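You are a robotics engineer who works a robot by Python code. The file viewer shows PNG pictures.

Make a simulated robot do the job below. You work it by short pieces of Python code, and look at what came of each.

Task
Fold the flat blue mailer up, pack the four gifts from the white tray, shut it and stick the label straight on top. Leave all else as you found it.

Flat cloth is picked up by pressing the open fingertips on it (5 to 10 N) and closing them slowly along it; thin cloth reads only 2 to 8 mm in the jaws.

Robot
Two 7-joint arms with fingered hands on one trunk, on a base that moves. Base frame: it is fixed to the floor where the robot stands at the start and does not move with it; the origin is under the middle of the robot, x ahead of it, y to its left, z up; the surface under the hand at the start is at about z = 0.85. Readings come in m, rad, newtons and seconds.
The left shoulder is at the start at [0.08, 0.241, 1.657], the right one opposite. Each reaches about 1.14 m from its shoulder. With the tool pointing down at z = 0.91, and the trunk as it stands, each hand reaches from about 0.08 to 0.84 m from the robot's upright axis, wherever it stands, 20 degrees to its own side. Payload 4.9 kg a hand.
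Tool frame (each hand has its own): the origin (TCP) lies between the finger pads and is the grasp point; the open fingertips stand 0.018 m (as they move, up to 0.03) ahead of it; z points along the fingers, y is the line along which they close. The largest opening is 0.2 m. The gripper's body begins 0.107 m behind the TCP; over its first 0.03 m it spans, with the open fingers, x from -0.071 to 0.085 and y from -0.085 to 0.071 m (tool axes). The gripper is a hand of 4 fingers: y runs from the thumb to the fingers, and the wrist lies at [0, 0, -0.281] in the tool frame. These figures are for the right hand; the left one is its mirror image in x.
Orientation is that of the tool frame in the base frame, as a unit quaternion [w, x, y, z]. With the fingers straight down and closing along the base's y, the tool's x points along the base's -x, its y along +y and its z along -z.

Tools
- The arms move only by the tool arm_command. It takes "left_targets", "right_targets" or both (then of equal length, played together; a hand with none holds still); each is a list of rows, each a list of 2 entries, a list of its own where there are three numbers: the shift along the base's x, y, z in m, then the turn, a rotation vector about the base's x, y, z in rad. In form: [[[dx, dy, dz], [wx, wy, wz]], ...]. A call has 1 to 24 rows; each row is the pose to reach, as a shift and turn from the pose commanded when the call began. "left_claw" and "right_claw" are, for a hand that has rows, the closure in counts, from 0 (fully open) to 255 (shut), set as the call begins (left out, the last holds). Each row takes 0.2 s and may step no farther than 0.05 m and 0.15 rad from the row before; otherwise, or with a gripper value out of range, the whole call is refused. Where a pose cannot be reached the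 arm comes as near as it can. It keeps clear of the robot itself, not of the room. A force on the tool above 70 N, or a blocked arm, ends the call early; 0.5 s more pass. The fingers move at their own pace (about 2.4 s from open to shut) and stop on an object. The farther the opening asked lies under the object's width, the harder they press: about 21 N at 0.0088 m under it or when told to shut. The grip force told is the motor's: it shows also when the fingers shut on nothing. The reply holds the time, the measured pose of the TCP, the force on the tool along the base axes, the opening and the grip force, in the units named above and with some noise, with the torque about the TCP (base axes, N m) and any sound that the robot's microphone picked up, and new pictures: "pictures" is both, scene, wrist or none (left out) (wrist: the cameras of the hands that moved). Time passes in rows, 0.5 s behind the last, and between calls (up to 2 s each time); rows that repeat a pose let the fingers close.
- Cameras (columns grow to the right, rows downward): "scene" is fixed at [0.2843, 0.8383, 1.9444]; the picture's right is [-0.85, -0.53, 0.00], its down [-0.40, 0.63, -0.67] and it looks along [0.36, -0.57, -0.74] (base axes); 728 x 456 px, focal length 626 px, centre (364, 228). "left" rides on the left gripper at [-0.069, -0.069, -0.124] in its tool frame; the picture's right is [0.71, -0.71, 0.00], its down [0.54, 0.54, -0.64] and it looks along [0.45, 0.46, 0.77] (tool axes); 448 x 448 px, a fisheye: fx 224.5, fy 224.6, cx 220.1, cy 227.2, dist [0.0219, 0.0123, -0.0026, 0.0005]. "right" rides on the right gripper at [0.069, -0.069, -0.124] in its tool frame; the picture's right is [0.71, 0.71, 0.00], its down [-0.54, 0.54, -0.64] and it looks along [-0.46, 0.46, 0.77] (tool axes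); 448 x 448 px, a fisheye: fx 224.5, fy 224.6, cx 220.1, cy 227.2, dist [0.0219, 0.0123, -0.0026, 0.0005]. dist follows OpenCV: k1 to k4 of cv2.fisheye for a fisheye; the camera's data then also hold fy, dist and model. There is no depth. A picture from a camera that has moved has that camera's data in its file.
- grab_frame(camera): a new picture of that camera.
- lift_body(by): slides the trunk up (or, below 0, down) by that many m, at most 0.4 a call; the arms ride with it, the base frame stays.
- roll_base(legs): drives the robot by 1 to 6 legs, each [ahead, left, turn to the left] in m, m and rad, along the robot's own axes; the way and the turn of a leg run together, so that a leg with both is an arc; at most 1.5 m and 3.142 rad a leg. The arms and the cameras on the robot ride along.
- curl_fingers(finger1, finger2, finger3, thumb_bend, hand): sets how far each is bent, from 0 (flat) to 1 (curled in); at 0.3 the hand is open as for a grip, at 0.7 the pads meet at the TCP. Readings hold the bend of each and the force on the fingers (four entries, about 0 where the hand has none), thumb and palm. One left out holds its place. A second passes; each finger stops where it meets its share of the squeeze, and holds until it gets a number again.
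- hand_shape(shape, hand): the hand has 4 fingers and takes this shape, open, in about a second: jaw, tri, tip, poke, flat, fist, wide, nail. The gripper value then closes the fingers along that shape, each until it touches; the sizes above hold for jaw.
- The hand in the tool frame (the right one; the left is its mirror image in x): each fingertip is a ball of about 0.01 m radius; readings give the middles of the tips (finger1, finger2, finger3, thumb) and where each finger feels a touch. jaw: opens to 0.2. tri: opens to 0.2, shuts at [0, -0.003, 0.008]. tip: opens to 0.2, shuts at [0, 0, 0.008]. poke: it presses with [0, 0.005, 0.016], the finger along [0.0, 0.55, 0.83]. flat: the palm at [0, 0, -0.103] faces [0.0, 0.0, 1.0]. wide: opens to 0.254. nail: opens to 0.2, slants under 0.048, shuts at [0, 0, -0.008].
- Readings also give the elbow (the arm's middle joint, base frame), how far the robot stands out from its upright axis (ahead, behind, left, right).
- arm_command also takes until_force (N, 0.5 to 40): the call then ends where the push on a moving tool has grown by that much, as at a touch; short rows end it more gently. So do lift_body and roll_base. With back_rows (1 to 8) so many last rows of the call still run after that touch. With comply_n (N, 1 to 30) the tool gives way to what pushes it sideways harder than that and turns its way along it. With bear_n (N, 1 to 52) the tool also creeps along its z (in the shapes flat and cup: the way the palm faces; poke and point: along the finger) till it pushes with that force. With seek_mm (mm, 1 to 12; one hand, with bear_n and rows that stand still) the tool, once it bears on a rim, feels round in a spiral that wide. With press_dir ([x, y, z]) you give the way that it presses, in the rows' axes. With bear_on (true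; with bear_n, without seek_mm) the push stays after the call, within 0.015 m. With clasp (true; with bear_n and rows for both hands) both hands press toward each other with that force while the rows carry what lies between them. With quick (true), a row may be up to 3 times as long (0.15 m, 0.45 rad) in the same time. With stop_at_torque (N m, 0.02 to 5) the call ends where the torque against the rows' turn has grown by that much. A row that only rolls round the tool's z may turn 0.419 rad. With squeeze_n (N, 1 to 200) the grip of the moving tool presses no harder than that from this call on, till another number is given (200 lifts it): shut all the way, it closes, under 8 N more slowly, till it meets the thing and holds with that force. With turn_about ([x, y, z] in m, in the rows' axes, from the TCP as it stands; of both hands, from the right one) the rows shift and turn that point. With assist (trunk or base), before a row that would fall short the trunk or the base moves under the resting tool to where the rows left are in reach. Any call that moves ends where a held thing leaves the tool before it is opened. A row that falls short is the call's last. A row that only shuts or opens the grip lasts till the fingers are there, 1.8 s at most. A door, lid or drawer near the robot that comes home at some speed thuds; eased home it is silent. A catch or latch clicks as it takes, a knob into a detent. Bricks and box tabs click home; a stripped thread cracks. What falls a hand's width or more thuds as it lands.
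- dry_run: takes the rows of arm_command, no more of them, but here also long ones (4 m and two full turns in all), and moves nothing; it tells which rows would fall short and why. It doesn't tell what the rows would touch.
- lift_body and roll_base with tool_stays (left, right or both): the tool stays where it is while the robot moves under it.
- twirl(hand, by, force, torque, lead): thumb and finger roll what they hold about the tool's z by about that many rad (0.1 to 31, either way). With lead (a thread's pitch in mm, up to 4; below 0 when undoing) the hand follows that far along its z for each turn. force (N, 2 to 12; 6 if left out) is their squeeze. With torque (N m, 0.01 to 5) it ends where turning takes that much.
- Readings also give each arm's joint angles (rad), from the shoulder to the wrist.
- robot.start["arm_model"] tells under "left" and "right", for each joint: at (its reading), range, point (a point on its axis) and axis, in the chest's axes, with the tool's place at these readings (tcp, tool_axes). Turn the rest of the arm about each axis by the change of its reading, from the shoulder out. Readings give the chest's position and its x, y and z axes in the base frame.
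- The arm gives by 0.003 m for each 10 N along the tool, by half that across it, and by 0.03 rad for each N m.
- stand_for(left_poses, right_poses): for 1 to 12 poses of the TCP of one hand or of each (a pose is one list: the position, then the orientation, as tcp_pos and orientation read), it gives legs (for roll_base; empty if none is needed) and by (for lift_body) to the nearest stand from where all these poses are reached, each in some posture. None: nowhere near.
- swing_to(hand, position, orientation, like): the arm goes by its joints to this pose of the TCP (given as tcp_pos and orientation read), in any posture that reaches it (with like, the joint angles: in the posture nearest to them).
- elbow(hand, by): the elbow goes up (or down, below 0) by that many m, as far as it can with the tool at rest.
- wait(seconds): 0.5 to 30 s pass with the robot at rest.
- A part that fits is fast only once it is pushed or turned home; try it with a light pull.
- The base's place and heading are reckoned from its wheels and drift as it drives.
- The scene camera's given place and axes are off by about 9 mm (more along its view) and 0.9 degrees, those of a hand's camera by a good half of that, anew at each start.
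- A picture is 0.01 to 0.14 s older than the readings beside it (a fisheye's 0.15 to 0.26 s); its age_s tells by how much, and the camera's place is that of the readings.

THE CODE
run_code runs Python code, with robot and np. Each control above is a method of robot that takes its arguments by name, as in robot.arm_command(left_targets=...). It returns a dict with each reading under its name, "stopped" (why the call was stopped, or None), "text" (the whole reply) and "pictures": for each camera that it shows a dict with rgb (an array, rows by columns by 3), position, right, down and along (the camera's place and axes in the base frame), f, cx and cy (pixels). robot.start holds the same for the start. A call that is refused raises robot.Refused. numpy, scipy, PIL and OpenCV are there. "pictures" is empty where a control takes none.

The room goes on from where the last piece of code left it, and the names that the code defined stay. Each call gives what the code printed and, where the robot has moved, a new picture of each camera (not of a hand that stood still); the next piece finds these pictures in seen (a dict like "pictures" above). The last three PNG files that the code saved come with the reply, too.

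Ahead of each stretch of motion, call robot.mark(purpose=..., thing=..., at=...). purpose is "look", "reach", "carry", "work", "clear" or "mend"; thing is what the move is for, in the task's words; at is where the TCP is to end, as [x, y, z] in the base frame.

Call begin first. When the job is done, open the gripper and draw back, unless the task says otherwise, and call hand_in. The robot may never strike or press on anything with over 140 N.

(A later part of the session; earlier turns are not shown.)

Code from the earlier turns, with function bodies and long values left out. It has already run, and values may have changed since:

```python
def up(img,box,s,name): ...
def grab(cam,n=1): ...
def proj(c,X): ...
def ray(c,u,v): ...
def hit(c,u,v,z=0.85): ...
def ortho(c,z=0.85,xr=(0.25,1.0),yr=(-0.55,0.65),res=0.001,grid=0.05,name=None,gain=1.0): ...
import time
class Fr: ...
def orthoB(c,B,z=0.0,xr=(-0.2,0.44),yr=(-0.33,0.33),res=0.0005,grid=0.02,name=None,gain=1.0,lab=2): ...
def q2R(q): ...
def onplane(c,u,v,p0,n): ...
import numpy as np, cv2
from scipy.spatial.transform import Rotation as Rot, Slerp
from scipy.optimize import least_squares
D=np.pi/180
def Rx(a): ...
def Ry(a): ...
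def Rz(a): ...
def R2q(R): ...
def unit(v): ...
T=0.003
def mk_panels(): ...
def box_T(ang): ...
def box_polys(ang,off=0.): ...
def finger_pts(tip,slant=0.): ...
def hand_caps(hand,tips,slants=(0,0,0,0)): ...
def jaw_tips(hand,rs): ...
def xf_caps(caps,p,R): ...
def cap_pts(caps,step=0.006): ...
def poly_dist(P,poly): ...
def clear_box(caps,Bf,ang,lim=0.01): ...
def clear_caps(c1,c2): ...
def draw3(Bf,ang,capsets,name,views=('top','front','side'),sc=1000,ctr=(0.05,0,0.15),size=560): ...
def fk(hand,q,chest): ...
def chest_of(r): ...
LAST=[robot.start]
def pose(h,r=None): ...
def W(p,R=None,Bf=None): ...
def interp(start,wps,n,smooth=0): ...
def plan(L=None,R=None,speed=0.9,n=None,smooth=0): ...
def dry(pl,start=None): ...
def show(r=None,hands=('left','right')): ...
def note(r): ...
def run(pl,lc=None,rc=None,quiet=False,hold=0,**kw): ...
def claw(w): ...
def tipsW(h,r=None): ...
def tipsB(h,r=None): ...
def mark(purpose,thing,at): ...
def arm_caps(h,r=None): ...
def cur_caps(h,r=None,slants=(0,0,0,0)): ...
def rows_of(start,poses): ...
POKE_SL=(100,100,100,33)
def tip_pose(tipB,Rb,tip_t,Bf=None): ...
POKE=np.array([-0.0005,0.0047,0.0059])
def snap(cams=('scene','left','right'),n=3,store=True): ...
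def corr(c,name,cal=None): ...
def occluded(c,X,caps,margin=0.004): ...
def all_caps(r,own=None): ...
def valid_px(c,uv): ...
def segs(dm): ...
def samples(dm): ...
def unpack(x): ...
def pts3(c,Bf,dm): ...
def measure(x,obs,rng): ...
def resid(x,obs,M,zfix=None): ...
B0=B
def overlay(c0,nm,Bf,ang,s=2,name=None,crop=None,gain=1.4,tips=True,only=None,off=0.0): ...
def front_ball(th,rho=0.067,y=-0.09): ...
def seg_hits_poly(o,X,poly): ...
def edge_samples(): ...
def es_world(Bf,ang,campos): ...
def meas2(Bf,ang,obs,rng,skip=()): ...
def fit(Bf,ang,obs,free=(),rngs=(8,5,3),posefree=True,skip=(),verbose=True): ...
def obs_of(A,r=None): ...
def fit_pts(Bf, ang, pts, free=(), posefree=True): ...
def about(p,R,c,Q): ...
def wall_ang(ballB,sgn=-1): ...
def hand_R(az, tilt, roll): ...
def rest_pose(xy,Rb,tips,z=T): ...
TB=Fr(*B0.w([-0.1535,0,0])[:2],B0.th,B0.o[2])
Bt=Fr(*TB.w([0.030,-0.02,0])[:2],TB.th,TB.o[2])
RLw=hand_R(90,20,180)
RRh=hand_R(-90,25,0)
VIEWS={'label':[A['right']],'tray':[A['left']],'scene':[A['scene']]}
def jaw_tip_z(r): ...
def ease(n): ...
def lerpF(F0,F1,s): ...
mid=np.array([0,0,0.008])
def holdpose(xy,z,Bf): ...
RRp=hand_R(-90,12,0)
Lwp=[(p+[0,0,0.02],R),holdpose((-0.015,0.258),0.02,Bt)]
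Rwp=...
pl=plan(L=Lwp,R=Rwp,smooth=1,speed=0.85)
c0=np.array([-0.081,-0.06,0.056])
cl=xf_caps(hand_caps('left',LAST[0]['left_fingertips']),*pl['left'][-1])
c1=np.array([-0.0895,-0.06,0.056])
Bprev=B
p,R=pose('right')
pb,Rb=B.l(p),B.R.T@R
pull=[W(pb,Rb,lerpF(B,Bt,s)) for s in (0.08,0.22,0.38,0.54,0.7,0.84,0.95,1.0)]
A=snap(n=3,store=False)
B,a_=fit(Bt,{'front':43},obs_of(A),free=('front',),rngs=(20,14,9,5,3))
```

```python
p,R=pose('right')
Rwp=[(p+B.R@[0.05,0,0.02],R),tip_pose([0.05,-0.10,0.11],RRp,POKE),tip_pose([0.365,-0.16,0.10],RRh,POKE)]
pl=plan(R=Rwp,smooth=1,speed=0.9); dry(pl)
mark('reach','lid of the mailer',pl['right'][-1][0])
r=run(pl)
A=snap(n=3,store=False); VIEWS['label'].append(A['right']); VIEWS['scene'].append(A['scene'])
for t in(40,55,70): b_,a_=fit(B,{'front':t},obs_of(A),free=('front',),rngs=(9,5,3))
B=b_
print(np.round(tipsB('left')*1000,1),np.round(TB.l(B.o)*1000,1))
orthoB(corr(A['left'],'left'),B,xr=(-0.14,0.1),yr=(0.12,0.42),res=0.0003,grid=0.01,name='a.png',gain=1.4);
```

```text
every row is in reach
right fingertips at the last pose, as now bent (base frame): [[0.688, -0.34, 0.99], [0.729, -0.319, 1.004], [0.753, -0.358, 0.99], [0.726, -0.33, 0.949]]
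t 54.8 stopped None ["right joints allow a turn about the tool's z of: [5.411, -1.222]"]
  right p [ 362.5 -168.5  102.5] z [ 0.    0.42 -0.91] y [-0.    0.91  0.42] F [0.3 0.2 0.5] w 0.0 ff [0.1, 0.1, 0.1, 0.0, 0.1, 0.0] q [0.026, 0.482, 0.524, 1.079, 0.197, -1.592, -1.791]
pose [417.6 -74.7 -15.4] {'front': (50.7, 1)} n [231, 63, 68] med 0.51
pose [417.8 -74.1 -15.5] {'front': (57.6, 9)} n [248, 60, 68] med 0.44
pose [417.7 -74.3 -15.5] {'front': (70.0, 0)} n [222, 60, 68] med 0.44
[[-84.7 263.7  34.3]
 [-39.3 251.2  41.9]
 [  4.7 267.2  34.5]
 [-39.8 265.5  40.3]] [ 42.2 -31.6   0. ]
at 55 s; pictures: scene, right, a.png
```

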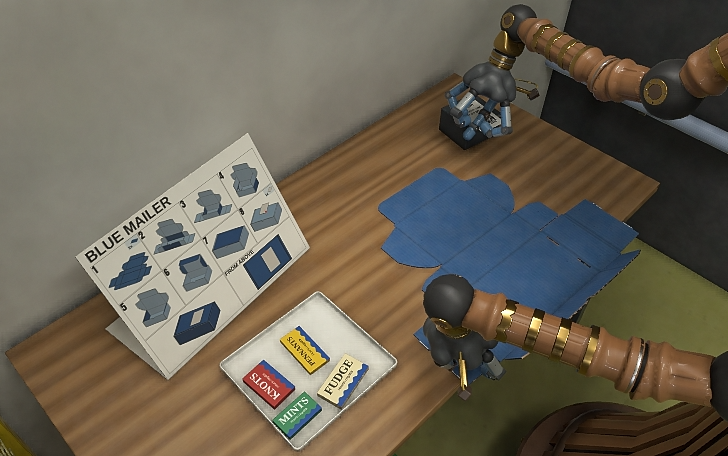

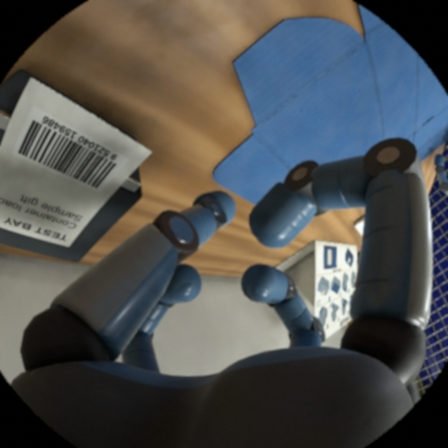

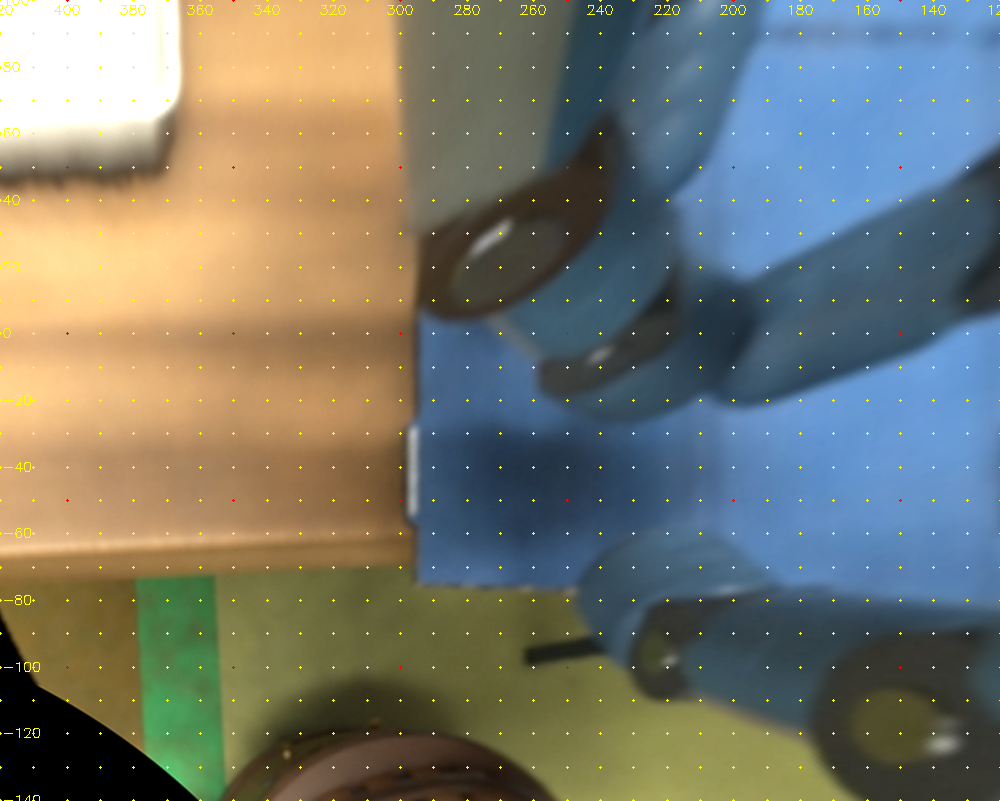

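```python
TB=Fr(*B0.w([-0.156,0,0])[:2],-12.55*D,B0.o[2]); ANG={'front':57}
tipsL=np.array(LAST[0]['left_fingertips'])
Rpush=Ry(6)@RLw
def f3pose(x,z): return tip_pose([x,0.262,z],Rpush,tipsL[2])
pl=plan(L=[f3pose(0.085,0.034),f3pose(0.098,0.022)],speed=0.7); dry(pl)
mark('reach','left wing of the mailer',pl['left'][-1][0])
r=run(pl,quiet=True)
r=run(plan(L=[f3pose(0.098,0.008)],n=3),until_force=2); print(np.round(tipsB('left')*1000,1))
p,R=pose('left')
ps=[(p+B.R@[-d,0,0],R) for d in(0.008,0.016,0.024,0.032,0.038,0.041)]
mark('carry','flat mailer to the table edge',ps[-1][0])
r=run({'left':ps},bear_n=2,press_dir=[0,0,-1]); print(np.round(tipsB('left')*1000,1))
A=snap(n=3,store=False)
b_,a_=fit(Fr(B.o[0]-0.008,B.o[1],B.th+3*D,B.o[2]),ANG,obs_of(A),free=('front',),rngs=(16,9,5,3))
print(np.round(b_.l(tipsW('left'))*1000,1),np.round(TB.l(b_.o)*1000,1))
overlay(A['scene'],'scene',b_,a_,s=3,crop=(330,130,680,420),name='a.png');
```

```text
every row is in reach
left fingertips at the last pose, as now bent (base frame): [[0.497, 0.176, 0.882], [0.538, 0.15, 0.886], [0.584, 0.152, 0.873], [0.541, 0.164, 0.884]]
t 57.1 stopped stopped in row 3 (left hand): the force on the tool changed by as much as was asked; the commanded pose now lies on the row's line, as far along as the tool got ["left joints allow a turn about the tool's z of: [1.222, -4.887]", "stopped in row 3 (left hand): the force on the tool changed by as much as was asked; the commanded pose now lies on the row's line, as far along as the tool got"]
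  left p [ 54.8 263.9  22.9] z [-0.09 -0.34 -0.93] y [ 0.04 -0.94  0.34] F [-1.   1.   3.2] w 0.0307 ff [0.0, 0.1, 2.8, 0.1, 0.0, 0.0] q [0.166, 0.138, -0.169, 1.34, 0.335, -1.662, -1.824]
    {'left_touch': [None, None, [0.043, -0.0058, 0.0198], None]}
[[  9.4 261.4  20.6]
 [ 54.8 247.1  23.5]
 [ 96.6 260.8  10.3]
 [ 54.8 261.5  21.9]]
t 58.8 stopped None ["left joints allow a turn about the tool's z of: [1.047, -4.887]"]
  left p [ 15.4 265.1  23.4] z [-0.09 -0.34 -0.94] y [ 0.03 -0.94  0.34] F [ 1. -1.  4.] w 0.0307 ff [0.0, 0.0, 3.8, 0.0, 0.0, 0.0] q [0.194, 0.044, -0.154, 1.45, 0.314, -1.686, -1.861]
    {'left_touch': [None, None, [0.0449, -0.0047, 0.0187], None]}
[[-29.9 262.6  20.8]
 [ 15.4 248.3  24. ]
 [ 61.9 262.2  11.5]
 [ 15.4 262.6  22.4]]
pose [407.5 -75.7 -12. ] {'front': (58.0, 27)} n [241, 101, 75] med 0.58
[[ -4.2 267.4  20.8]
 [ 40.1 250.3  24. ]
 [ 87.4 261.4  11.5]
 [ 41.  264.6  22.4]] [ 34.7 -35.6   0. ]
at 59 s; pictures: scene, left, a.png
```

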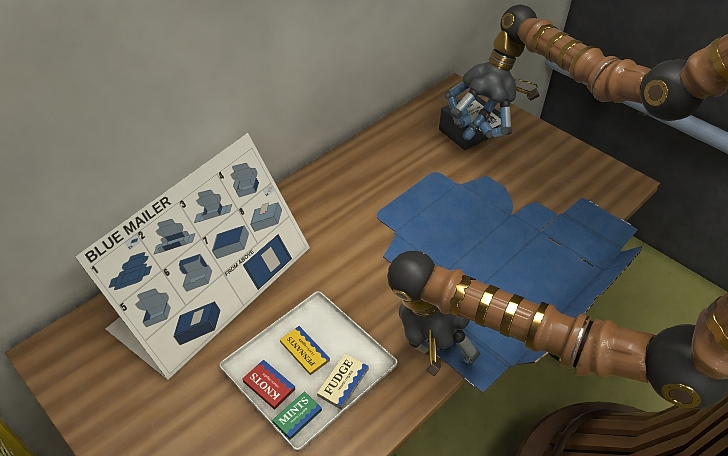

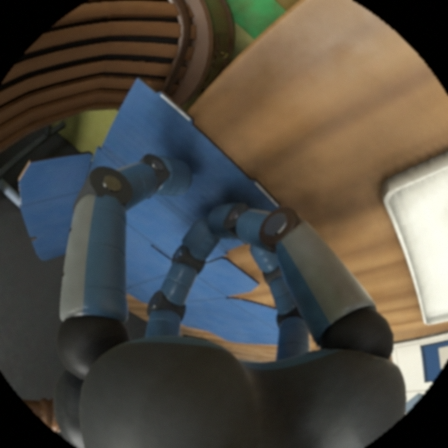

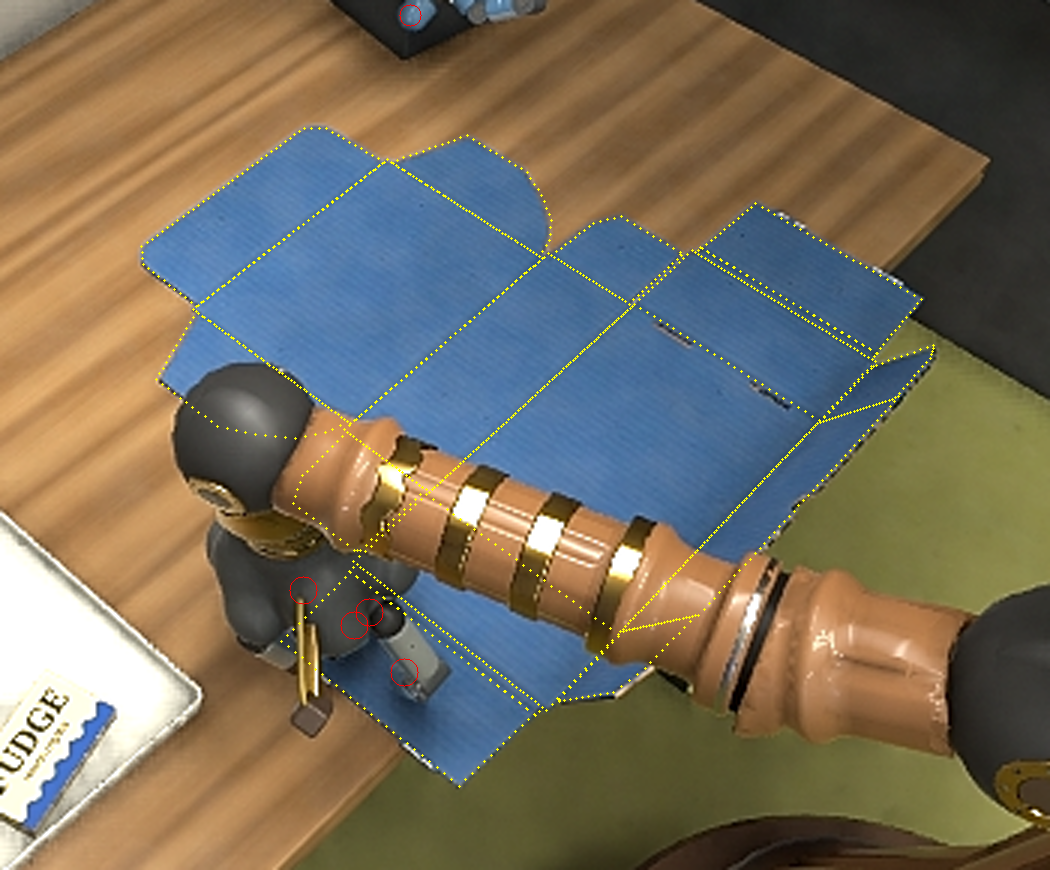

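```python
B=b_; ANG={'front':58}
p,R=pose('left')
pl=plan(L=[(p+B.R@[0.003,0,0.010],R),holdpose((-0.016,0.258),0.008,B)],speed=0.6)
mark('reach','left wing of the mailer',pl['left'][-1][0])
r=run(pl,quiet=True)
r=run(plan(L=[holdpose((-0.016,0.258),-0.006,B)],n=3),until_force=3); print(np.round(tipsB('left')*1000,1), np.round(TB.l(tipsW('left'))*1000,1))
p,R=pose('left'); Lflat=(p,R)
def rock(a,pr=Lflat): return about(*pr,TB.o,TB.R@Ry(-a)@TB.R.T)
ps=[rock(a) for a in (0,3,7,11,15,19,22,24)]
dry({'left':ps})
mark('work','tip the mailer to lift its lid',ps[-1][0])
r=run({'left':ps},hold=1,bear_n=12,bear_on=True,press_dir=[0,0,-1])
A=snap(n=3,store=False)
```

```text
t 61.7 stopped stopped in row 3 (left hand): the force on the tool changed by as much as was asked; the commanded pose now lies on the row's line, as far along as the tool got ["left joints allow a turn about the tool's z of: [1.047, -5.061]", "stopped in row 3 (left hand): the force on the tool changed by as much as was asked; the commanded pose now lies on the row's line, as far along as the tool got"]
  left p [-16.  260.2  22.8] z [ 0.   -0.34 -0.94] y [ 0.   -0.94  0.34] F [ 0.  -0.2  0.9] w 0.0303 ff [0.2, 0.1, 1.2, 0.0, 0.1, 0.0] q [0.223, -0.15, -0.108, 1.653, 0.314, -1.613, -1.899]
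    {'left_touch': [None, None, [0.0437, -0.0063, 0.0197], None]}
[[-60.9 256.4  14.9]
 [-16.1 243.3  23.4]
 [ 28.5 257.8  14.2]
 [-15.9 257.7  21.8]] [[-28.6 220.3  14.9]
 [ 16.3 207.6  23.4]
 [ 60.8 222.5  14.2]
 [ 16.4 222.   21.8]]
every row is in reach
left fingertips at the last pose, as now bent (base frame): [[0.397, 0.19, 0.852], [0.431, 0.169, 0.879], [0.477, 0.173, 0.888], [0.435, 0.183, 0.877]]
t 63.8 stopped None ["left joints allow a turn about the tool's z of: [0.873, 0.0]"]
  left p [-27.9 260.1  26. ] z [ 0.37 -0.35 -0.86] y [-0.14 -0.94  0.32] F [-4.  -0.  11.3] w 0.028 ff [9.2, 0.0, 2.7, 0.0, 0.0, 0.0] q [0.258, -0.372, -0.019, 1.784, 0.518, -1.25, -2.22]
    {'left_still pressing with': 12, 'left_touch': [[-0.0413, -0.0062, 0.0188], None, [0.0389, -0.004, 0.0208], None]}
at 64 s; pictures: scene, left
```

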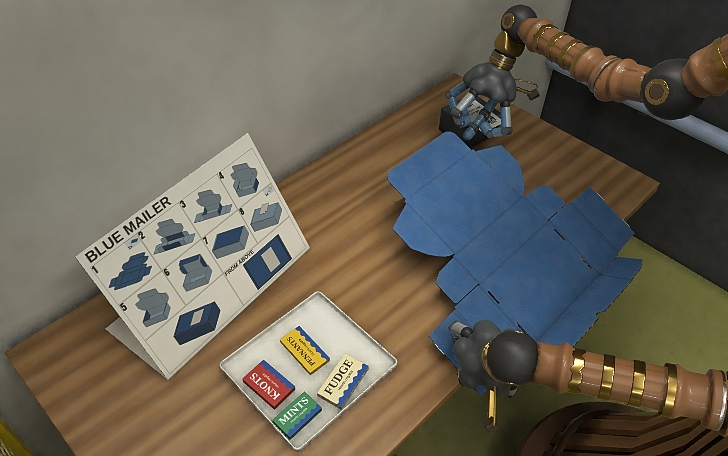

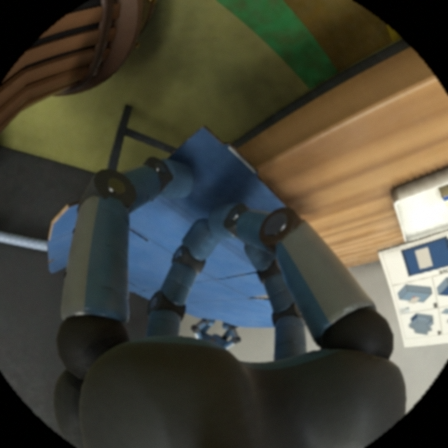

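```python
lib5=r'''
class F6:
    def __init__(s,o,R): s.o=np.array(o,float); s.R=np.array(R,float); s.th=np.arctan2(s.R[1,0],s.R[0,0])
    def w(s,p): return np.asarray(p,float)@s.R.T+s.o
    def l(s,p): return (np.asarray(p,float)-s.o)@s.R
def pitched(Bf,a):
    Q=TB.R@Ry(-a)@TB.R.T; return F6(TB.o+Q@(Bf.o-TB.o),Q@Bf.R)
def fitg(un,x,sig,obs,rngs=(8,5,3),skip=(),pts=()):
    x=np.array(x,float); x0=x.copy()
    def res(x,M):
        b,a=un(x); out=[(x-x0)/sig]
        for (nm,c0,r),m in zip(obs,M):
            c=corr(c0,nm); X=es_world(b,a,c['position'])[0]; i=m[:,0].astype(int)
            out.append(((proj(c,X[i])-m[:,1:3])*m[:,3:5]).sum(1)/(0.7 if nm=='scene' else 1.2))
        return np.concatenate(out)
    def resp(x):
        b,a=un(x); Ts=box_T(a); out=[(x-x0)/sig]
        for nm,c0,pn,xy,uv in pts:
            R,t=Ts[pn]; out.append(proj(corr(c0,nm),b.w(R@np.array([xy[0],xy[1],0])/1000+t))-uv)
        return np.concatenate(out)
    if pts:
        s=least_squares(resp,x,loss='soft_l1'); x=s.x; print('pts',np.round(x,1),np.round(s.fun[len(x):],1))
    for rng in rngs:
        M=meas2(*un(x),obs,rng,skip); s=least_squares(res,x,args=(M,),loss='cauchy'); x=s.x
    if rngs: print('fit',np.round(x,1),[len(m) for m in M],'med',round(float(np.median(np.abs(s.fun[len(x):]))),2))
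    return x
def flatpt(Bf,ang,pn,xy,off=0.):
    R,t=box_T(ang)[pn]; return Bf.w(R@np.array([xy[0],xy[1],off])/1000+t)
'''
open('lib5.py','w').write(lib5); exec(lib5)
un=lambda x:(pitched(Fr(x[0]/1000,x[1]/1000,x[2]*D,B.o[2]),x[3]),dict(front=x[4],back=x[5],lid=x[6],tuck=x[7]))
S=A['scene']
xx=fitg(un,[407.5,-75.7,-12,24,58,-10,-4,0],np.array([5,5,2,4,10,20,20,10]),obs_of(A),pts=[('scene',S,'inR',(75,-297),(590,186)),('scene',S,'inR',(-75,-297),(633,232)),('scene',S,'dustL',(293,192),(393,228)),('scene',S,'dustR',(293,-192),(502,146)),('scene',S,'tuck',(397,100),(388,175)),('scene',S,'earBL',(145,205),(435,280))])
Bp,ap=un(xx)
overlay(S,'scene',Bp,ap,s=3,crop=(350,100,680,420),name='a.png')
for xy in((397,-100),(370,-115),(322,-116)): print(np.round(B.l(flatpt(Bp,ap,'tuck',xy))*1000,1))
print(np.round(tipsB('right')*1000,1))
```

```text
pts [407.1 -76.7 -12.   23.3  58.    8.4 -20.3   3.7] [ 0.1  0.3  0.9  0.8 -1.1  0.  -0.9 -1.3 -0.4 -0.   3.  -0.2]
fit [407.5 -75.2 -12.   22.5  57.3  -3.4   1.1  -2.8] [310, 58, 37] med 0.44
[369.7 -99.2 150.2]
[ 344.  -114.2  142.2]
[ 298.2 -115.3  127.8]
[[ 326.3 -201.7  136.4]
 [ 362.2 -174.   150. ]
 [ 394.3 -207.4  136.3]
 [ 361.9 -185.3   94.2]]
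at 64 s; pictures: a.png
```

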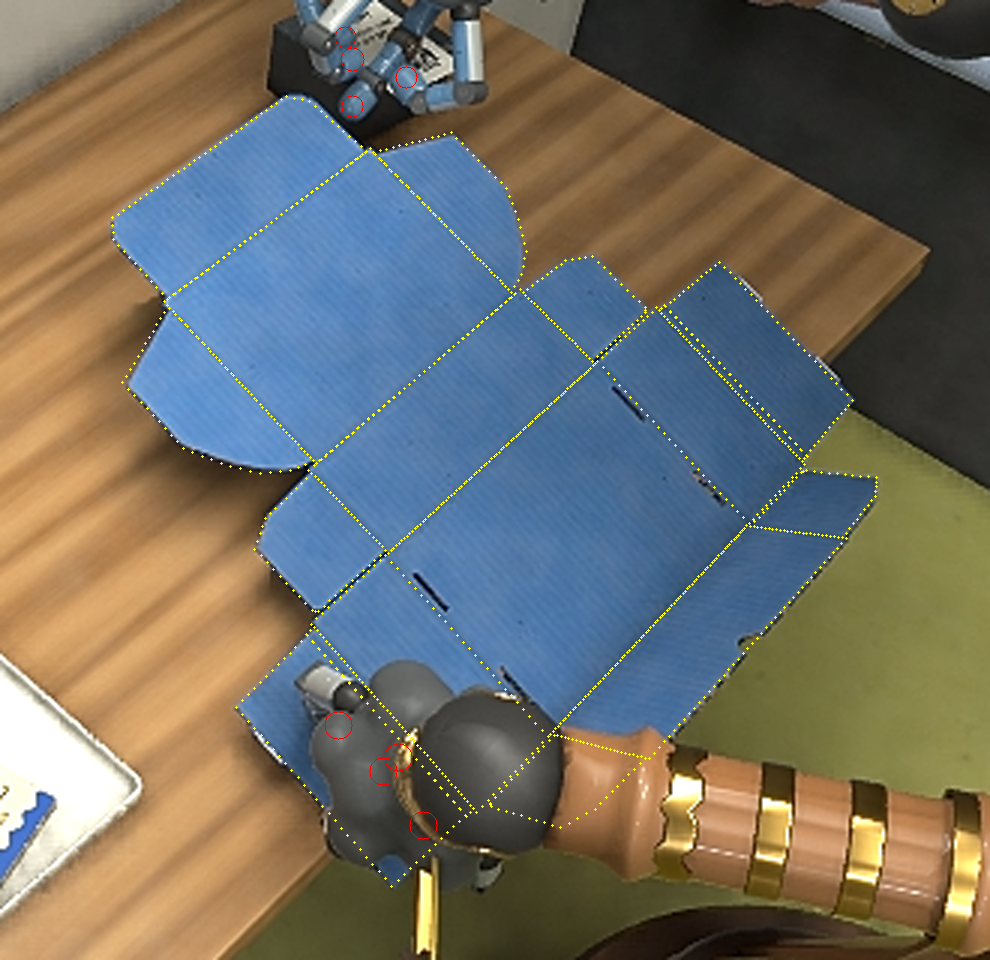

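```python
from scipy.optimize import brentq
POKE_TIPS=np.array([[0.0335,0,-0.0375],[0,0.0335,-0.0365],[-0.0335,0,-0.038],[0,0.0047,0.0059]])
def poke_caps(h):
    t=POKE_TIPS.copy()
    if h=='left': t[:,0]*=-1
    return hand_caps(h,t,POKE_SL)
PK={h:cap_pts(poke_caps(h),0.009) for h in('left','right')}
def chain_theta(ball,fl,ft):
    # root angle at which the chain lies on the ball (side view)
    def f(th):
        P=[np.array([0.0814,0.0015])]; 
        for L,a in((0.0807,th),(0.1592,th+fl),(0.3,th+fl+ft)): P.append(P[-1]+L*np.array([np.cos(a*D),np.sin(a*D)]))
        q=ball[[0,2]]; rr=np.linalg.norm(q-P[0]); k=0 if rr<0.082 else (1 if rr<np.linalg.norm(P[2]-P[0]) else 2)
        d=unit(P[k+1]-P[k]); v=q-P[k]; return d[0]*v[1]-d[1]*v[0]+0.012
    ps=np.degrees(np.arctan2(ball[2],ball[0]-0.0814)); return brentq(f,ps-60,ps+25)
def ballpos(psi,rho,y): return np.array([0.0814+rho*np.cos(psi*D),y,0.0015+rho*np.sin(psi*D)])
psis=np.array([26,34,43,52,61,70,79,88,97,106,115,124])
HYP=[(0,0),(35,8)]
def evalpath(x,verbose=False):
    x=x.reshape(len(psis),5); out=[]; Pp,Rr,I=PK['right']; prevR=None
    for i,psi in enumerate(psis):
        Rb=Rot.from_rotvec(x[i,:3]).as_matrix()@RRh; rho=x[i,3]/10; y=x[i,4]/10; ball=ballpos(psi,rho,y); Pl=(Pp-POKE)@Rb.T+ball
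        cl=[]
        for fl,ft in HYP:
            k=min(1,(psi-20)/40); th=chain_theta(ball,fl*k,ft*k); pol=box_polys(dict(back=th,lid=fl*k,tuck=ft*k))
            d=np.min([poly_dist(Pl,pol[n]) for n in('lid','tuck','dustR')],0)-Rr-T/2
            need=np.where(I==14,-0.002,np.where(I==13,0.0,0.008)); out.append(np.maximum(need-d,0)*150); cl.append(round(d[I!=14].min()*1000))
        out.append([max(0,rho-0.280+0.008*min(1,i/4))*300,max(0,-0.100-y)*300])
        wr=Rb@[0,0,-0.281]+ball; out.append([max(0,wr[0]-0.36)*10,max(0,0.17-wr[2])*10])
        if prevR is not None: out.append(Rot.from_matrix(Rb@prevR.T).as_rotvec()*2); out.append((x[i,3:]-x[i-1,3:])*2)
        else: out.append(x[0,:3]*0.6)
        prevR=Rb
        if verbose: print(psi,round(rho*1000),round(y*1000),np.round(Rb[:,2],2),np.round(Rb[:,1],2),cl,np.round(wr*1000))
    return np.concatenate([np.ravel(o) for o in out])
x0=[]
for i,psi in enumerate(psis):
    s=min(1,i/6); Rb=Slerp([0,1],Rot.from_matrix([Ry(-12)@RRh,hand_R(-40,30,55)]))(s).as_matrix()
    x0.append(np.r_[Rot.from_matrix(Rb@RRh.T).as_rotvec(),2.8,-1.0])
t0=time.time(); s=least_squares(evalpath,np.ravel(x0),max_nfev=25); print(time.time()-t0,s.cost); xs_=s.x; _=evalpath(xs_,True)
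```

```text
94.97816252708435 0.0874733955956679
26 274 -100 [-0.1   0.84 -0.53] [-0.03  0.53  0.85] [2, 2] [ 357. -337.  270.]
34 274 -100 [-0.11  0.87 -0.48] [-0.03  0.48  0.87] [3, 3] [ 340. -344.  290.]
43 273 -100 [-0.12  0.89 -0.44] [-0.03  0.44  0.9 ] [4, 4] [ 316. -350.  311.]
52 273 -100 [-0.13  0.91 -0.39] [-0.03  0.39  0.92] [4, 4] [ 286. -356.  327.]
61 272 -100 [-0.14  0.93 -0.35] [-0.03  0.35  0.94] [4, 4] [ 252. -361.  337.]
70 272 -100 [-0.15  0.93 -0.35] [-0.03  0.35  0.94] [4, 3] [ 216. -360.  355.]
79 272 -100 [-0.15  0.92 -0.35] [-0.03  0.35  0.94] [3, 3] [ 177. -359.  368.]
88 272 -100 [-0.16  0.92 -0.36] [-0.03  0.36  0.93] [3, 2] [ 136. -358.  374.]
97 272 -100 [-0.17  0.92 -0.36] [-0.04  0.36  0.93] [2, 1] [  95. -358.  373.]
106 272 -100 [-0.17  0.91 -0.37] [-0.04  0.37  0.93] [2, 1] [  55. -357.  366.]
115 272 -100 [-0.17  0.91 -0.37] [-0.04  0.37  0.93] [1, 0] [  16. -356.  352.]
124 272 -100 [-0.18  0.91 -0.38] [-0.04  0.37  0.93] [1, 0] [ -21. -356.  333.]
at 64 s; pictures: none, as the robot has not moved
```

```python
RRs=Rz(6)@hand_R(-90,63,0)
def chk(hand,pose_,Bf,ang,lim=0.012,caps=None):
    return {k:(float(v[0]),v[1]) for k,v in clear_box(xf_caps(caps or poke_caps(hand),*pose_),Bf,ang,lim).items()}
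wps=[tip_pose([0.352,-0.150,0.115],Slerp([0,1],Rot.from_matrix([RRh,RRs]))(0.7).as_matrix(),POKE),tip_pose([0.349,-0.125,0.122],RRs,POKE),tip_pose([0.347,-0.098,0.126],RRs,POKE)]
pl=plan(R=wps,speed=0.7); dry(pl)
for q in pl['right']: print(chk('right',q,Bp,ap))
for psi in(26,45,60,90,120):
    b=ballpos(psi,0.28,-0.098); print(psi,[chk('right',tip_pose(b,RRs,POKE),B,dict(back=chain_theta(b,fl,ft),lid=fl,tuck=ft)) for fl,ft in HYP])
dry({'right':pl['right']+[tip_pose(ballpos(psi,0.275,-0.098),RRs,POKE) for psi in range(30,150,10)]});
```

```text
right hand would fall short: row 7, 8 (row 7: the arm is stretched; short by 0.008 m and 0.07 rad; the last pose is in reach with the trunk moved by -0.15 m; with assist the robot looks for a place from which the rows are in reach)
right fingertips at the last pose, as now bent (base frame): [[0.689, -0.282, 0.994], [0.724, -0.269, 1.024], [0.756, -0.289, 0.994], [0.727, -0.244, 0.973]]
{'table': (-68.9, 14)}
{'table': (-64.9, 14)}
{'table': (-61.3, 8)}
{'table': (-61.2, 8)}
{'table': (-61.2, 8)}
{'dustR': (11.6, 1), 'table': (-61.7, 8)}
{'dustR': (8.5, 1), 'table': (-62.4, 8)}
{'tuck': (4.1, 14), 'dustR': (5.9, 1), 'table': (-57.9, 8)}
26 [{'tuck': (-0.5, 14)}, {'tuck': (-0.4, 14)}]
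45 [{'tuck': (-0.8, 14)}, {'tuck': (-0.6, 14)}]
60 [{'tuck': (-1.0, 14)}, {'tuck': (-0.7, 14)}]
90 [{'tuck': (-1.1, 14)}, {'tuck': (-0.7, 14)}]
120 [{'tuck': (-0.9, 14)}, {'tuck': (-0.5, 14)}]
right hand would fall short: row 7, 8 (row 7: the arm is stretched; short by 0.008 m and 0.07 rad; another posture of the arm reaches the last pose; with assist the robot looks for a place from which the rows are in reach)
right fingertips at the last pose, as now bent (base frame): [[0.223, -0.183, 1.047], [0.259, -0.17, 1.076], [0.291, -0.19, 1.047], [0.261, -0.145, 1.025]]
at 64 s; pictures: scene
```

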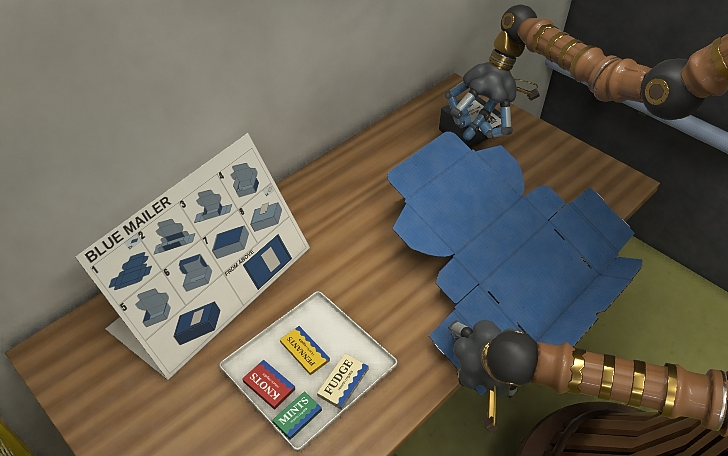

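```python
def chk(hand,pose_,Bf,ang,lim=0.012,caps=None,table=True):
    return {k:(float(v[0]),v[1]) for k,v in clear_box(xf_caps(caps or poke_caps(hand),*pose_),Bf,ang,lim).items() if table or k!='table'}
def dryq(pl):
    kw={h+'_targets':rows_of(pose(h),ps) for h,ps in pl.items()}
    n=len(list(kw.values())[0])
    if n>24:
        idx=np.round(np.linspace(0,n-1,24)).astype(int); kw={k:[v[i] for i in idx] for k,v in kw.items()}
    r=robot.dry_run(**kw); t=[l for l in r['text'].split('\n') if 'fingertips' not in l]; print('DRY',t); return 'every row' in r['text']
dry=dryq
RRs=Rz(-7)@hand_R(-90,61,0)
wps=[tip_pose([0.352,-0.150,0.115],Slerp([0,1],Rot.from_matrix([RRh,RRs]))(0.7).as_matrix(),POKE),tip_pose([0.350,-0.125,0.122],RRs,POKE),tip_pose([0.348,-0.098,0.126],RRs,POKE)]
pl=plan(R=wps,speed=0.7)
for q in pl['right'][-3:]: print(chk('right',q,Bp,ap,table=False))
for psi in(26,45,60,90,120):
    b=ballpos(psi,0.28,-0.098); print(psi,[chk('right',tip_pose(b,RRs,POKE),B,dict(back=chain_theta(b,fl,ft),lid=fl,tuck=ft)) for fl,ft in HYP])
ok=dry({'right':pl['right']+[tip_pose(ballpos(psi,0.275,-0.098),RRs,POKE) for psi in range(30,150,10)]})
if ok:
    mark('reach','lid of the mailer',pl['right'][-1][0]); r=run(pl)
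    p,R=pose('left')
    ps=[about(p,R,TB.o,TB.R@Ry(a)@TB.R.T) for a in (3,7,12,17,21,23.5,24)]
    mark('work','fold the back wall up',ps[-1][0])
    r=run({'left':ps},hold=1,bear_n=22,bear_on=True,press_dir=[0,0,-1]); show(r,('right',))
    A=snap(n=3,store=False)
    B,ANG=fit(B,dict(front=58,back=27,lid=0,tuck=0),obs_of(A),free=('front','back','lid','tuck'),rngs=(14,9,5,3))
    print(np.round(tipsB('left')*1000,1),np.round(tipsB('right')[3]*1000,1))
    overlay(A['scene'],'scene',B,ANG,s=3,crop=(350,100,680,420),name='a.png')
```

```text
{'dustR': (7.7, 1)}
{'dustR': (5.0, 1)}
{'lid': (5.8, 2), 'tuck': (4.4, 14), 'dustR': (3.9, 1)}
26 [{'tuck': (-0.5, 14)}, {'tuck': (-0.9, 14)}]
45 [{'tuck': (-1.4, 14)}, {'tuck': (-1.7, 14)}]
60 [{'tuck': (-2.0, 14)}, {'tuck': (-2.1, 14)}]
90 [{'tuck': (-2.8, 13)}, {'tuck': (-2.5, 14)}]
120 [{'tuck': (-2.9, 13)}, {'tuck': (-2.1, 14)}]
DRY ['every row is in reach']
t 65.6 stopped None ["right joints allow a turn about the tool's z of: [5.411, -1.047]"]
  right p [ 346.7 -105.6  126.1] z [ 0.11  0.87 -0.49] y [0.06 0.48 0.87] F [-0.3 -0.3  0.2] w 0.0 ff [0.0, 0.0, 0.0, 0.1, 0.1, 0.0] q [0.051, 0.503, 0.717, 0.848, 0.665, -1.635, -1.972]
t 67.4 stopped None ["left joints allow a turn about the tool's z of: [1.047, -4.887]"]
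  left p [-17.3 259.4  19.9] z [-0.   -0.34 -0.94] y [ 0.   -0.94  0.34] F [-2.7 -2.8 20. ] w 0.0303 ff [9.5, 0.0, 11.1, 0.1, 0.1, 0.0] q [0.204, -0.145, -0.093, 1.639, 0.319, -1.607, -1.901]
    {'left_still pressing with': 22, 'left_touch': [[-0.0434, -0.0066, 0.0183], None, [0.0381, -0.0041, 0.0162], None]}
t 67.4 stopped None ["left joints allow a turn about the tool's z of: [1.047, -4.887]"]
  right p [ 348.6 -106.6  125.4] z [ 0.11  0.87 -0.49] y [0.06 0.48 0.87] F [ 0.3  0.4 -0.7] w 0.0 ff [0.0, 0.0, 0.1, 0.0, 1.0, 0.0] q [0.051, 0.501, 0.719, 0.848, 0.667, -1.635, -1.974]
    {'right_touch': [None, None, None, [0.0031, 0.0066, 0.0048]]}
pose [417.1 -75.3  -9.7] {'front': (47.5, 9), 'back': (29.8, 5), 'lid': (2.8, 26), 'tuck': (-21.9, 24)} n [115, 37, 19] med 0.83
[[-60.7 258.6  12.6]
 [-16.8 241.1  20.5]
 [ 24.9 253.1  15.8]
 [-16.  255.4  18.9]] [ 335.5 -116.2  121.7]
at 67 s; pictures: scene, right, left, a.png
```

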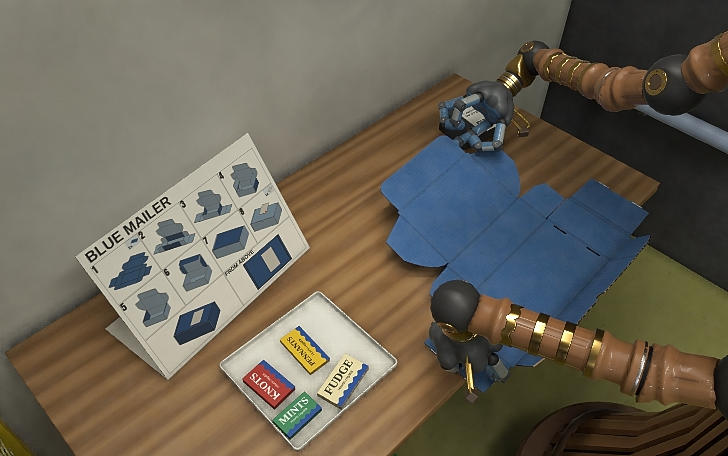

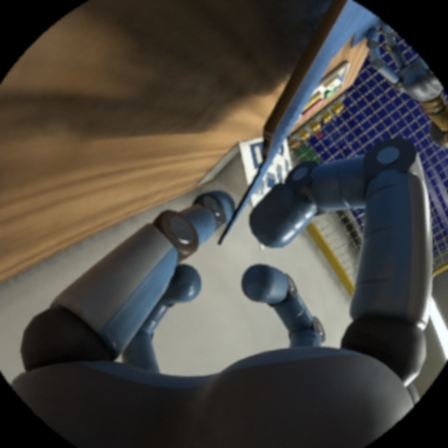

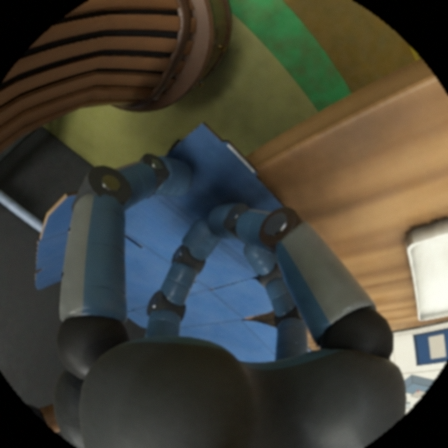

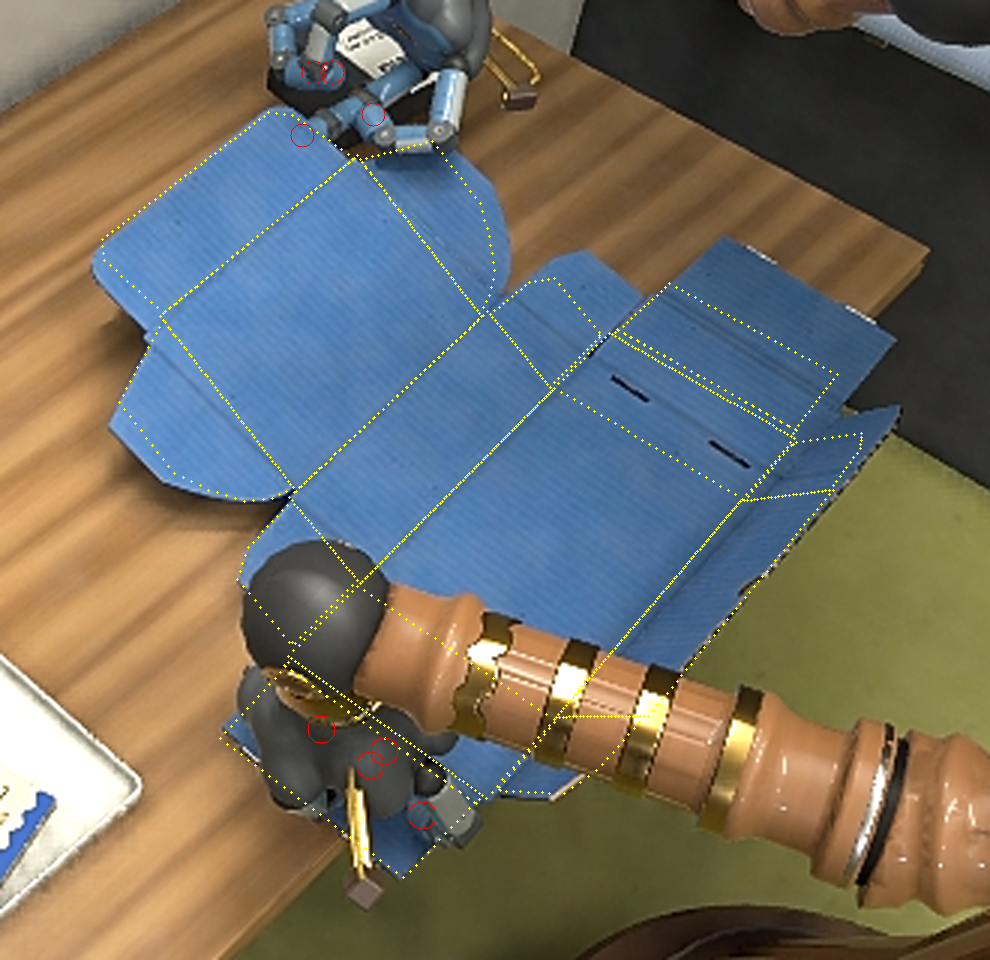

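```python
B=Fr(0.4075,-0.0752,-12*D,B.o[2])
def anchored(Bf,ang,pn='inL'):
    R,t=box_T(ang)[pn]; R0,t0=box_T({})[pn]; Q=R0@R.T; return F6(Bf.w(t0-Q@t),Bf.R@Q)
def un(x):
    a=dict(outL=x[3],topL=x[4]/2,inL=x[4]/2,front=x[5],back=x[6],lid=x[7],tuck=x[8]); 
    b=anchored(Fr(x[0]/1000,x[1]/1000,x[2]*D,B.o[2]),a); return b,a
S=A['scene']
pts=[('scene',S,'inR',(75,-297),(591.5,178.5)),('scene',S,'inR',(-75,-297),(648,213)),('scene',S,'dustL',(293,192),(386,242)),('scene',S,'dustL',(230,192),(404,260.5)),('scene',S,'tuck',(397,100),(381,186)),('scene',S,'earBR',(145,-205),(545,183)),('scene',S,'lid',(162,120),(448,263.5)),('scene',S,'inL',(75,297),(424,343))]
xx=fitg(un,[407.5,-75.2,-12,3,5,58,12,0,0],np.array([5,5,2,20,20,10,20,5,5]),obs_of(A),pts=pts)
Bp,ap=un(xx); overlay(S,'scene',Bp,ap,s=3,crop=(350,100,680,420),name='a.png')
Ts=box_T(ap); R_,t_=Ts['tuck']; print('ball in flat coords',np.round(R_.T@(Bp.l(tipsW('right')[3])-t_)*1000,1))
for xy in((82,-131),(82,131)): print(np.round(B.l(flatpt(Bp,ap,'base',xy))*1000,1))
```

```text
pts [404.1 -75.5 -12.8   0.9   6.8  58.   14.4   2.5  -0.3] [-0.4  1.1  0.4 -0.6 -1.7 -0.3  0.7  1.3 -0.6 -0.2  0.1  0.1  1.3 -0.4 -0.3 -0.4]
fit [405.3 -76.3 -12.4   2.2   5.7  54.3  16.7   2.1   1.5] [225, 64, 4] med 0.43
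ball in flat coords [ 363.  -110.3  -10.1]
[  79.2 -130.2   45.8]
[ 80.9 129.3  10. ]
at 67 s; pictures: a.png
```

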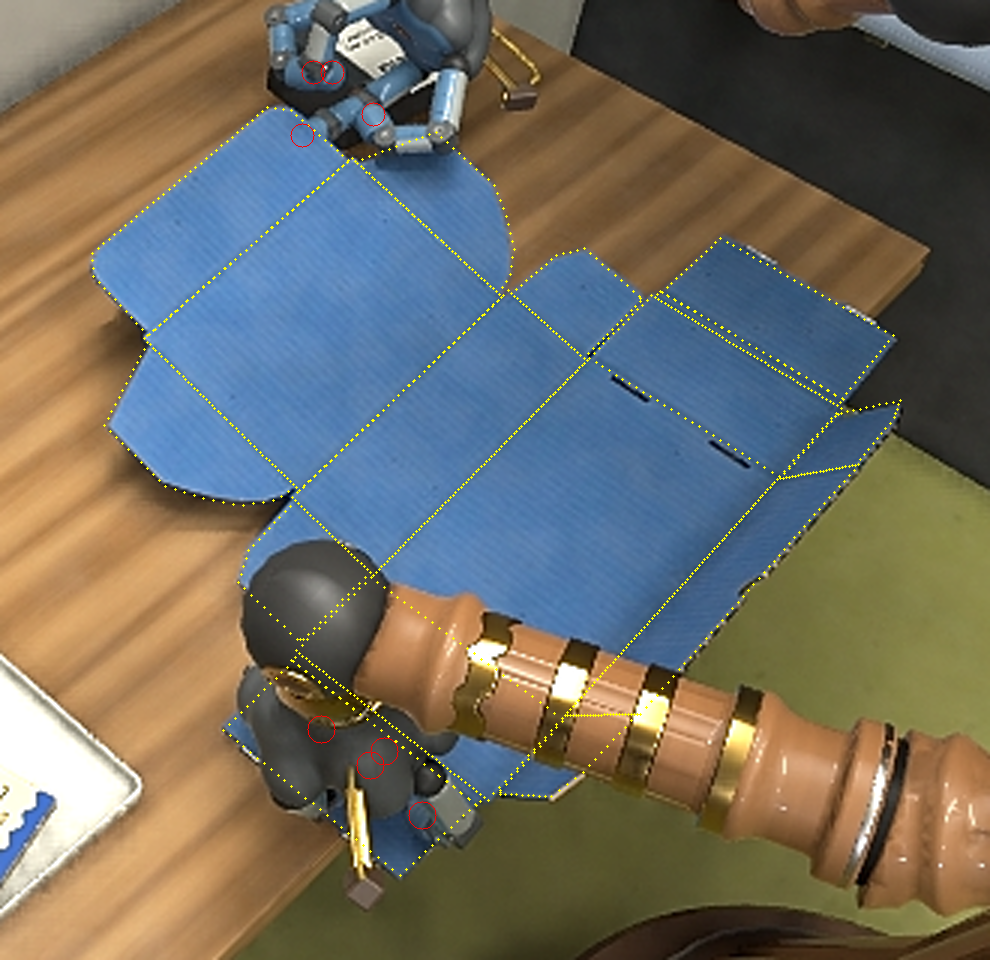

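```python
B=Fr(xx[0]/1000,xx[1]/1000,xx[2]*D,B.o[2])
print(np.round(tipsB('right')[3]*1000,1))
ps=[tip_pose(ballpos(psi,rho,y),RRs,POKE) for psi,rho,y in((26,0.289,-0.094),(29,0.286,-0.087),(34,0.284,-0.082),(40,0.282,-0.079),(46,0.280,-0.078),(50,0.279,-0.078))]
dry({'right':ps})
mark('work','fold the back wall up',ps[-1][0])
r=run({'right':ps})
A=snap(n=3,store=False)
def fit_back(x,guesses):
    best=None
    for g in guesses:
        x1=np.array(x,float); x1[3:5]=g[0]*0.3,g[0]*0.7; x1[7]=g[1]; x1[8]=g[1]*0.2
        def gap(th):
            x1[6]=th; b,a=un(x1); R_,t_=box_T(a)[g[2] if len(g)>2 else 'tuck']; return (R_.T@(b.l(tipsW('right')[3])-t_))[2]+0.011
        ths=np.arange(0,150,0.5); gs=np.array([gap(t) for t in ths]); k=np.where((gs[:-1]>0)&(gs[1:]<=0))[0]
        if not len(k): continue
        x1[6]=ths[k[0]]
        x2=fitg(un,x1,np.array([3,3,1.5,20,20,5,20,20,10]),obs_of(A),rngs=(12,7,4))
        n=sum(len(m) for m in meas2(*un(x2),obs_of(A),1.5)); 
        if best is None or n>best[0]: best=(n,x2)
    return best[1]
xx=fit_back(xx,[(0,0),(6,0),(10,5),(3,15)])
Bp,ap=un(xx); overlay(A['scene'],'scene',Bp,ap,s=3,crop=(350,70,680,420),name='a.png')
R_,t_=box_T(ap)['tuck']; print(np.round(xx,1),'ball in flat coords',np.round(R_.T@(Bp.l(tipsW('right')[3])-t_)*1000,1))
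```

```text
[352.  -96.7 121.7]
DRY ['every row is in reach']
t 69.1 stopped None ["right joints allow a turn about the tool's z of: [4.887, -1.396]"]
  right p [257.6 -82.3 215.6] z [ 0.11  0.87 -0.49] y [0.06 0.48 0.87] F [ 1.9 -0.3 -0.8] w 0.0 ff [1.0, 0.0, 0.0, 0.1, 2.4, 0.0] q [-0.267, 0.188, 0.796, 1.492, 0.93, -1.763, -1.616]
    {'right_touch': [[0.0248, -0.0066, -0.0348], None, None, [0.0039, 0.0073, 0.0076]]}
fit [403.  -75.4 -12.5  -4.5   2.7  60.5  50.1   2.5   1.4] [61, 21, 19] med 0.83
fit [407.1 -71.8 -11.9  -2.9   7.6  52.9  47.    1.4  -4.7] [69, 21, 24] med 0.84
fit [402.2 -70.4 -13.   -9.9  19.7  53.1  35.3   1.7  18.5] [89, 25, 26] med 0.93
fit [407.7 -74.2 -11.6 -10.   12.1  51.8  24.2  36.7 -11.7] [73, 22, 24] med 0.99
[402.2 -70.4 -13.   -9.9  19.7  53.1  35.3   1.7  18.5] ball in flat coords [ 314.5 -109.8    9.3]
at 69 s; pictures: scene, right, a.png
```

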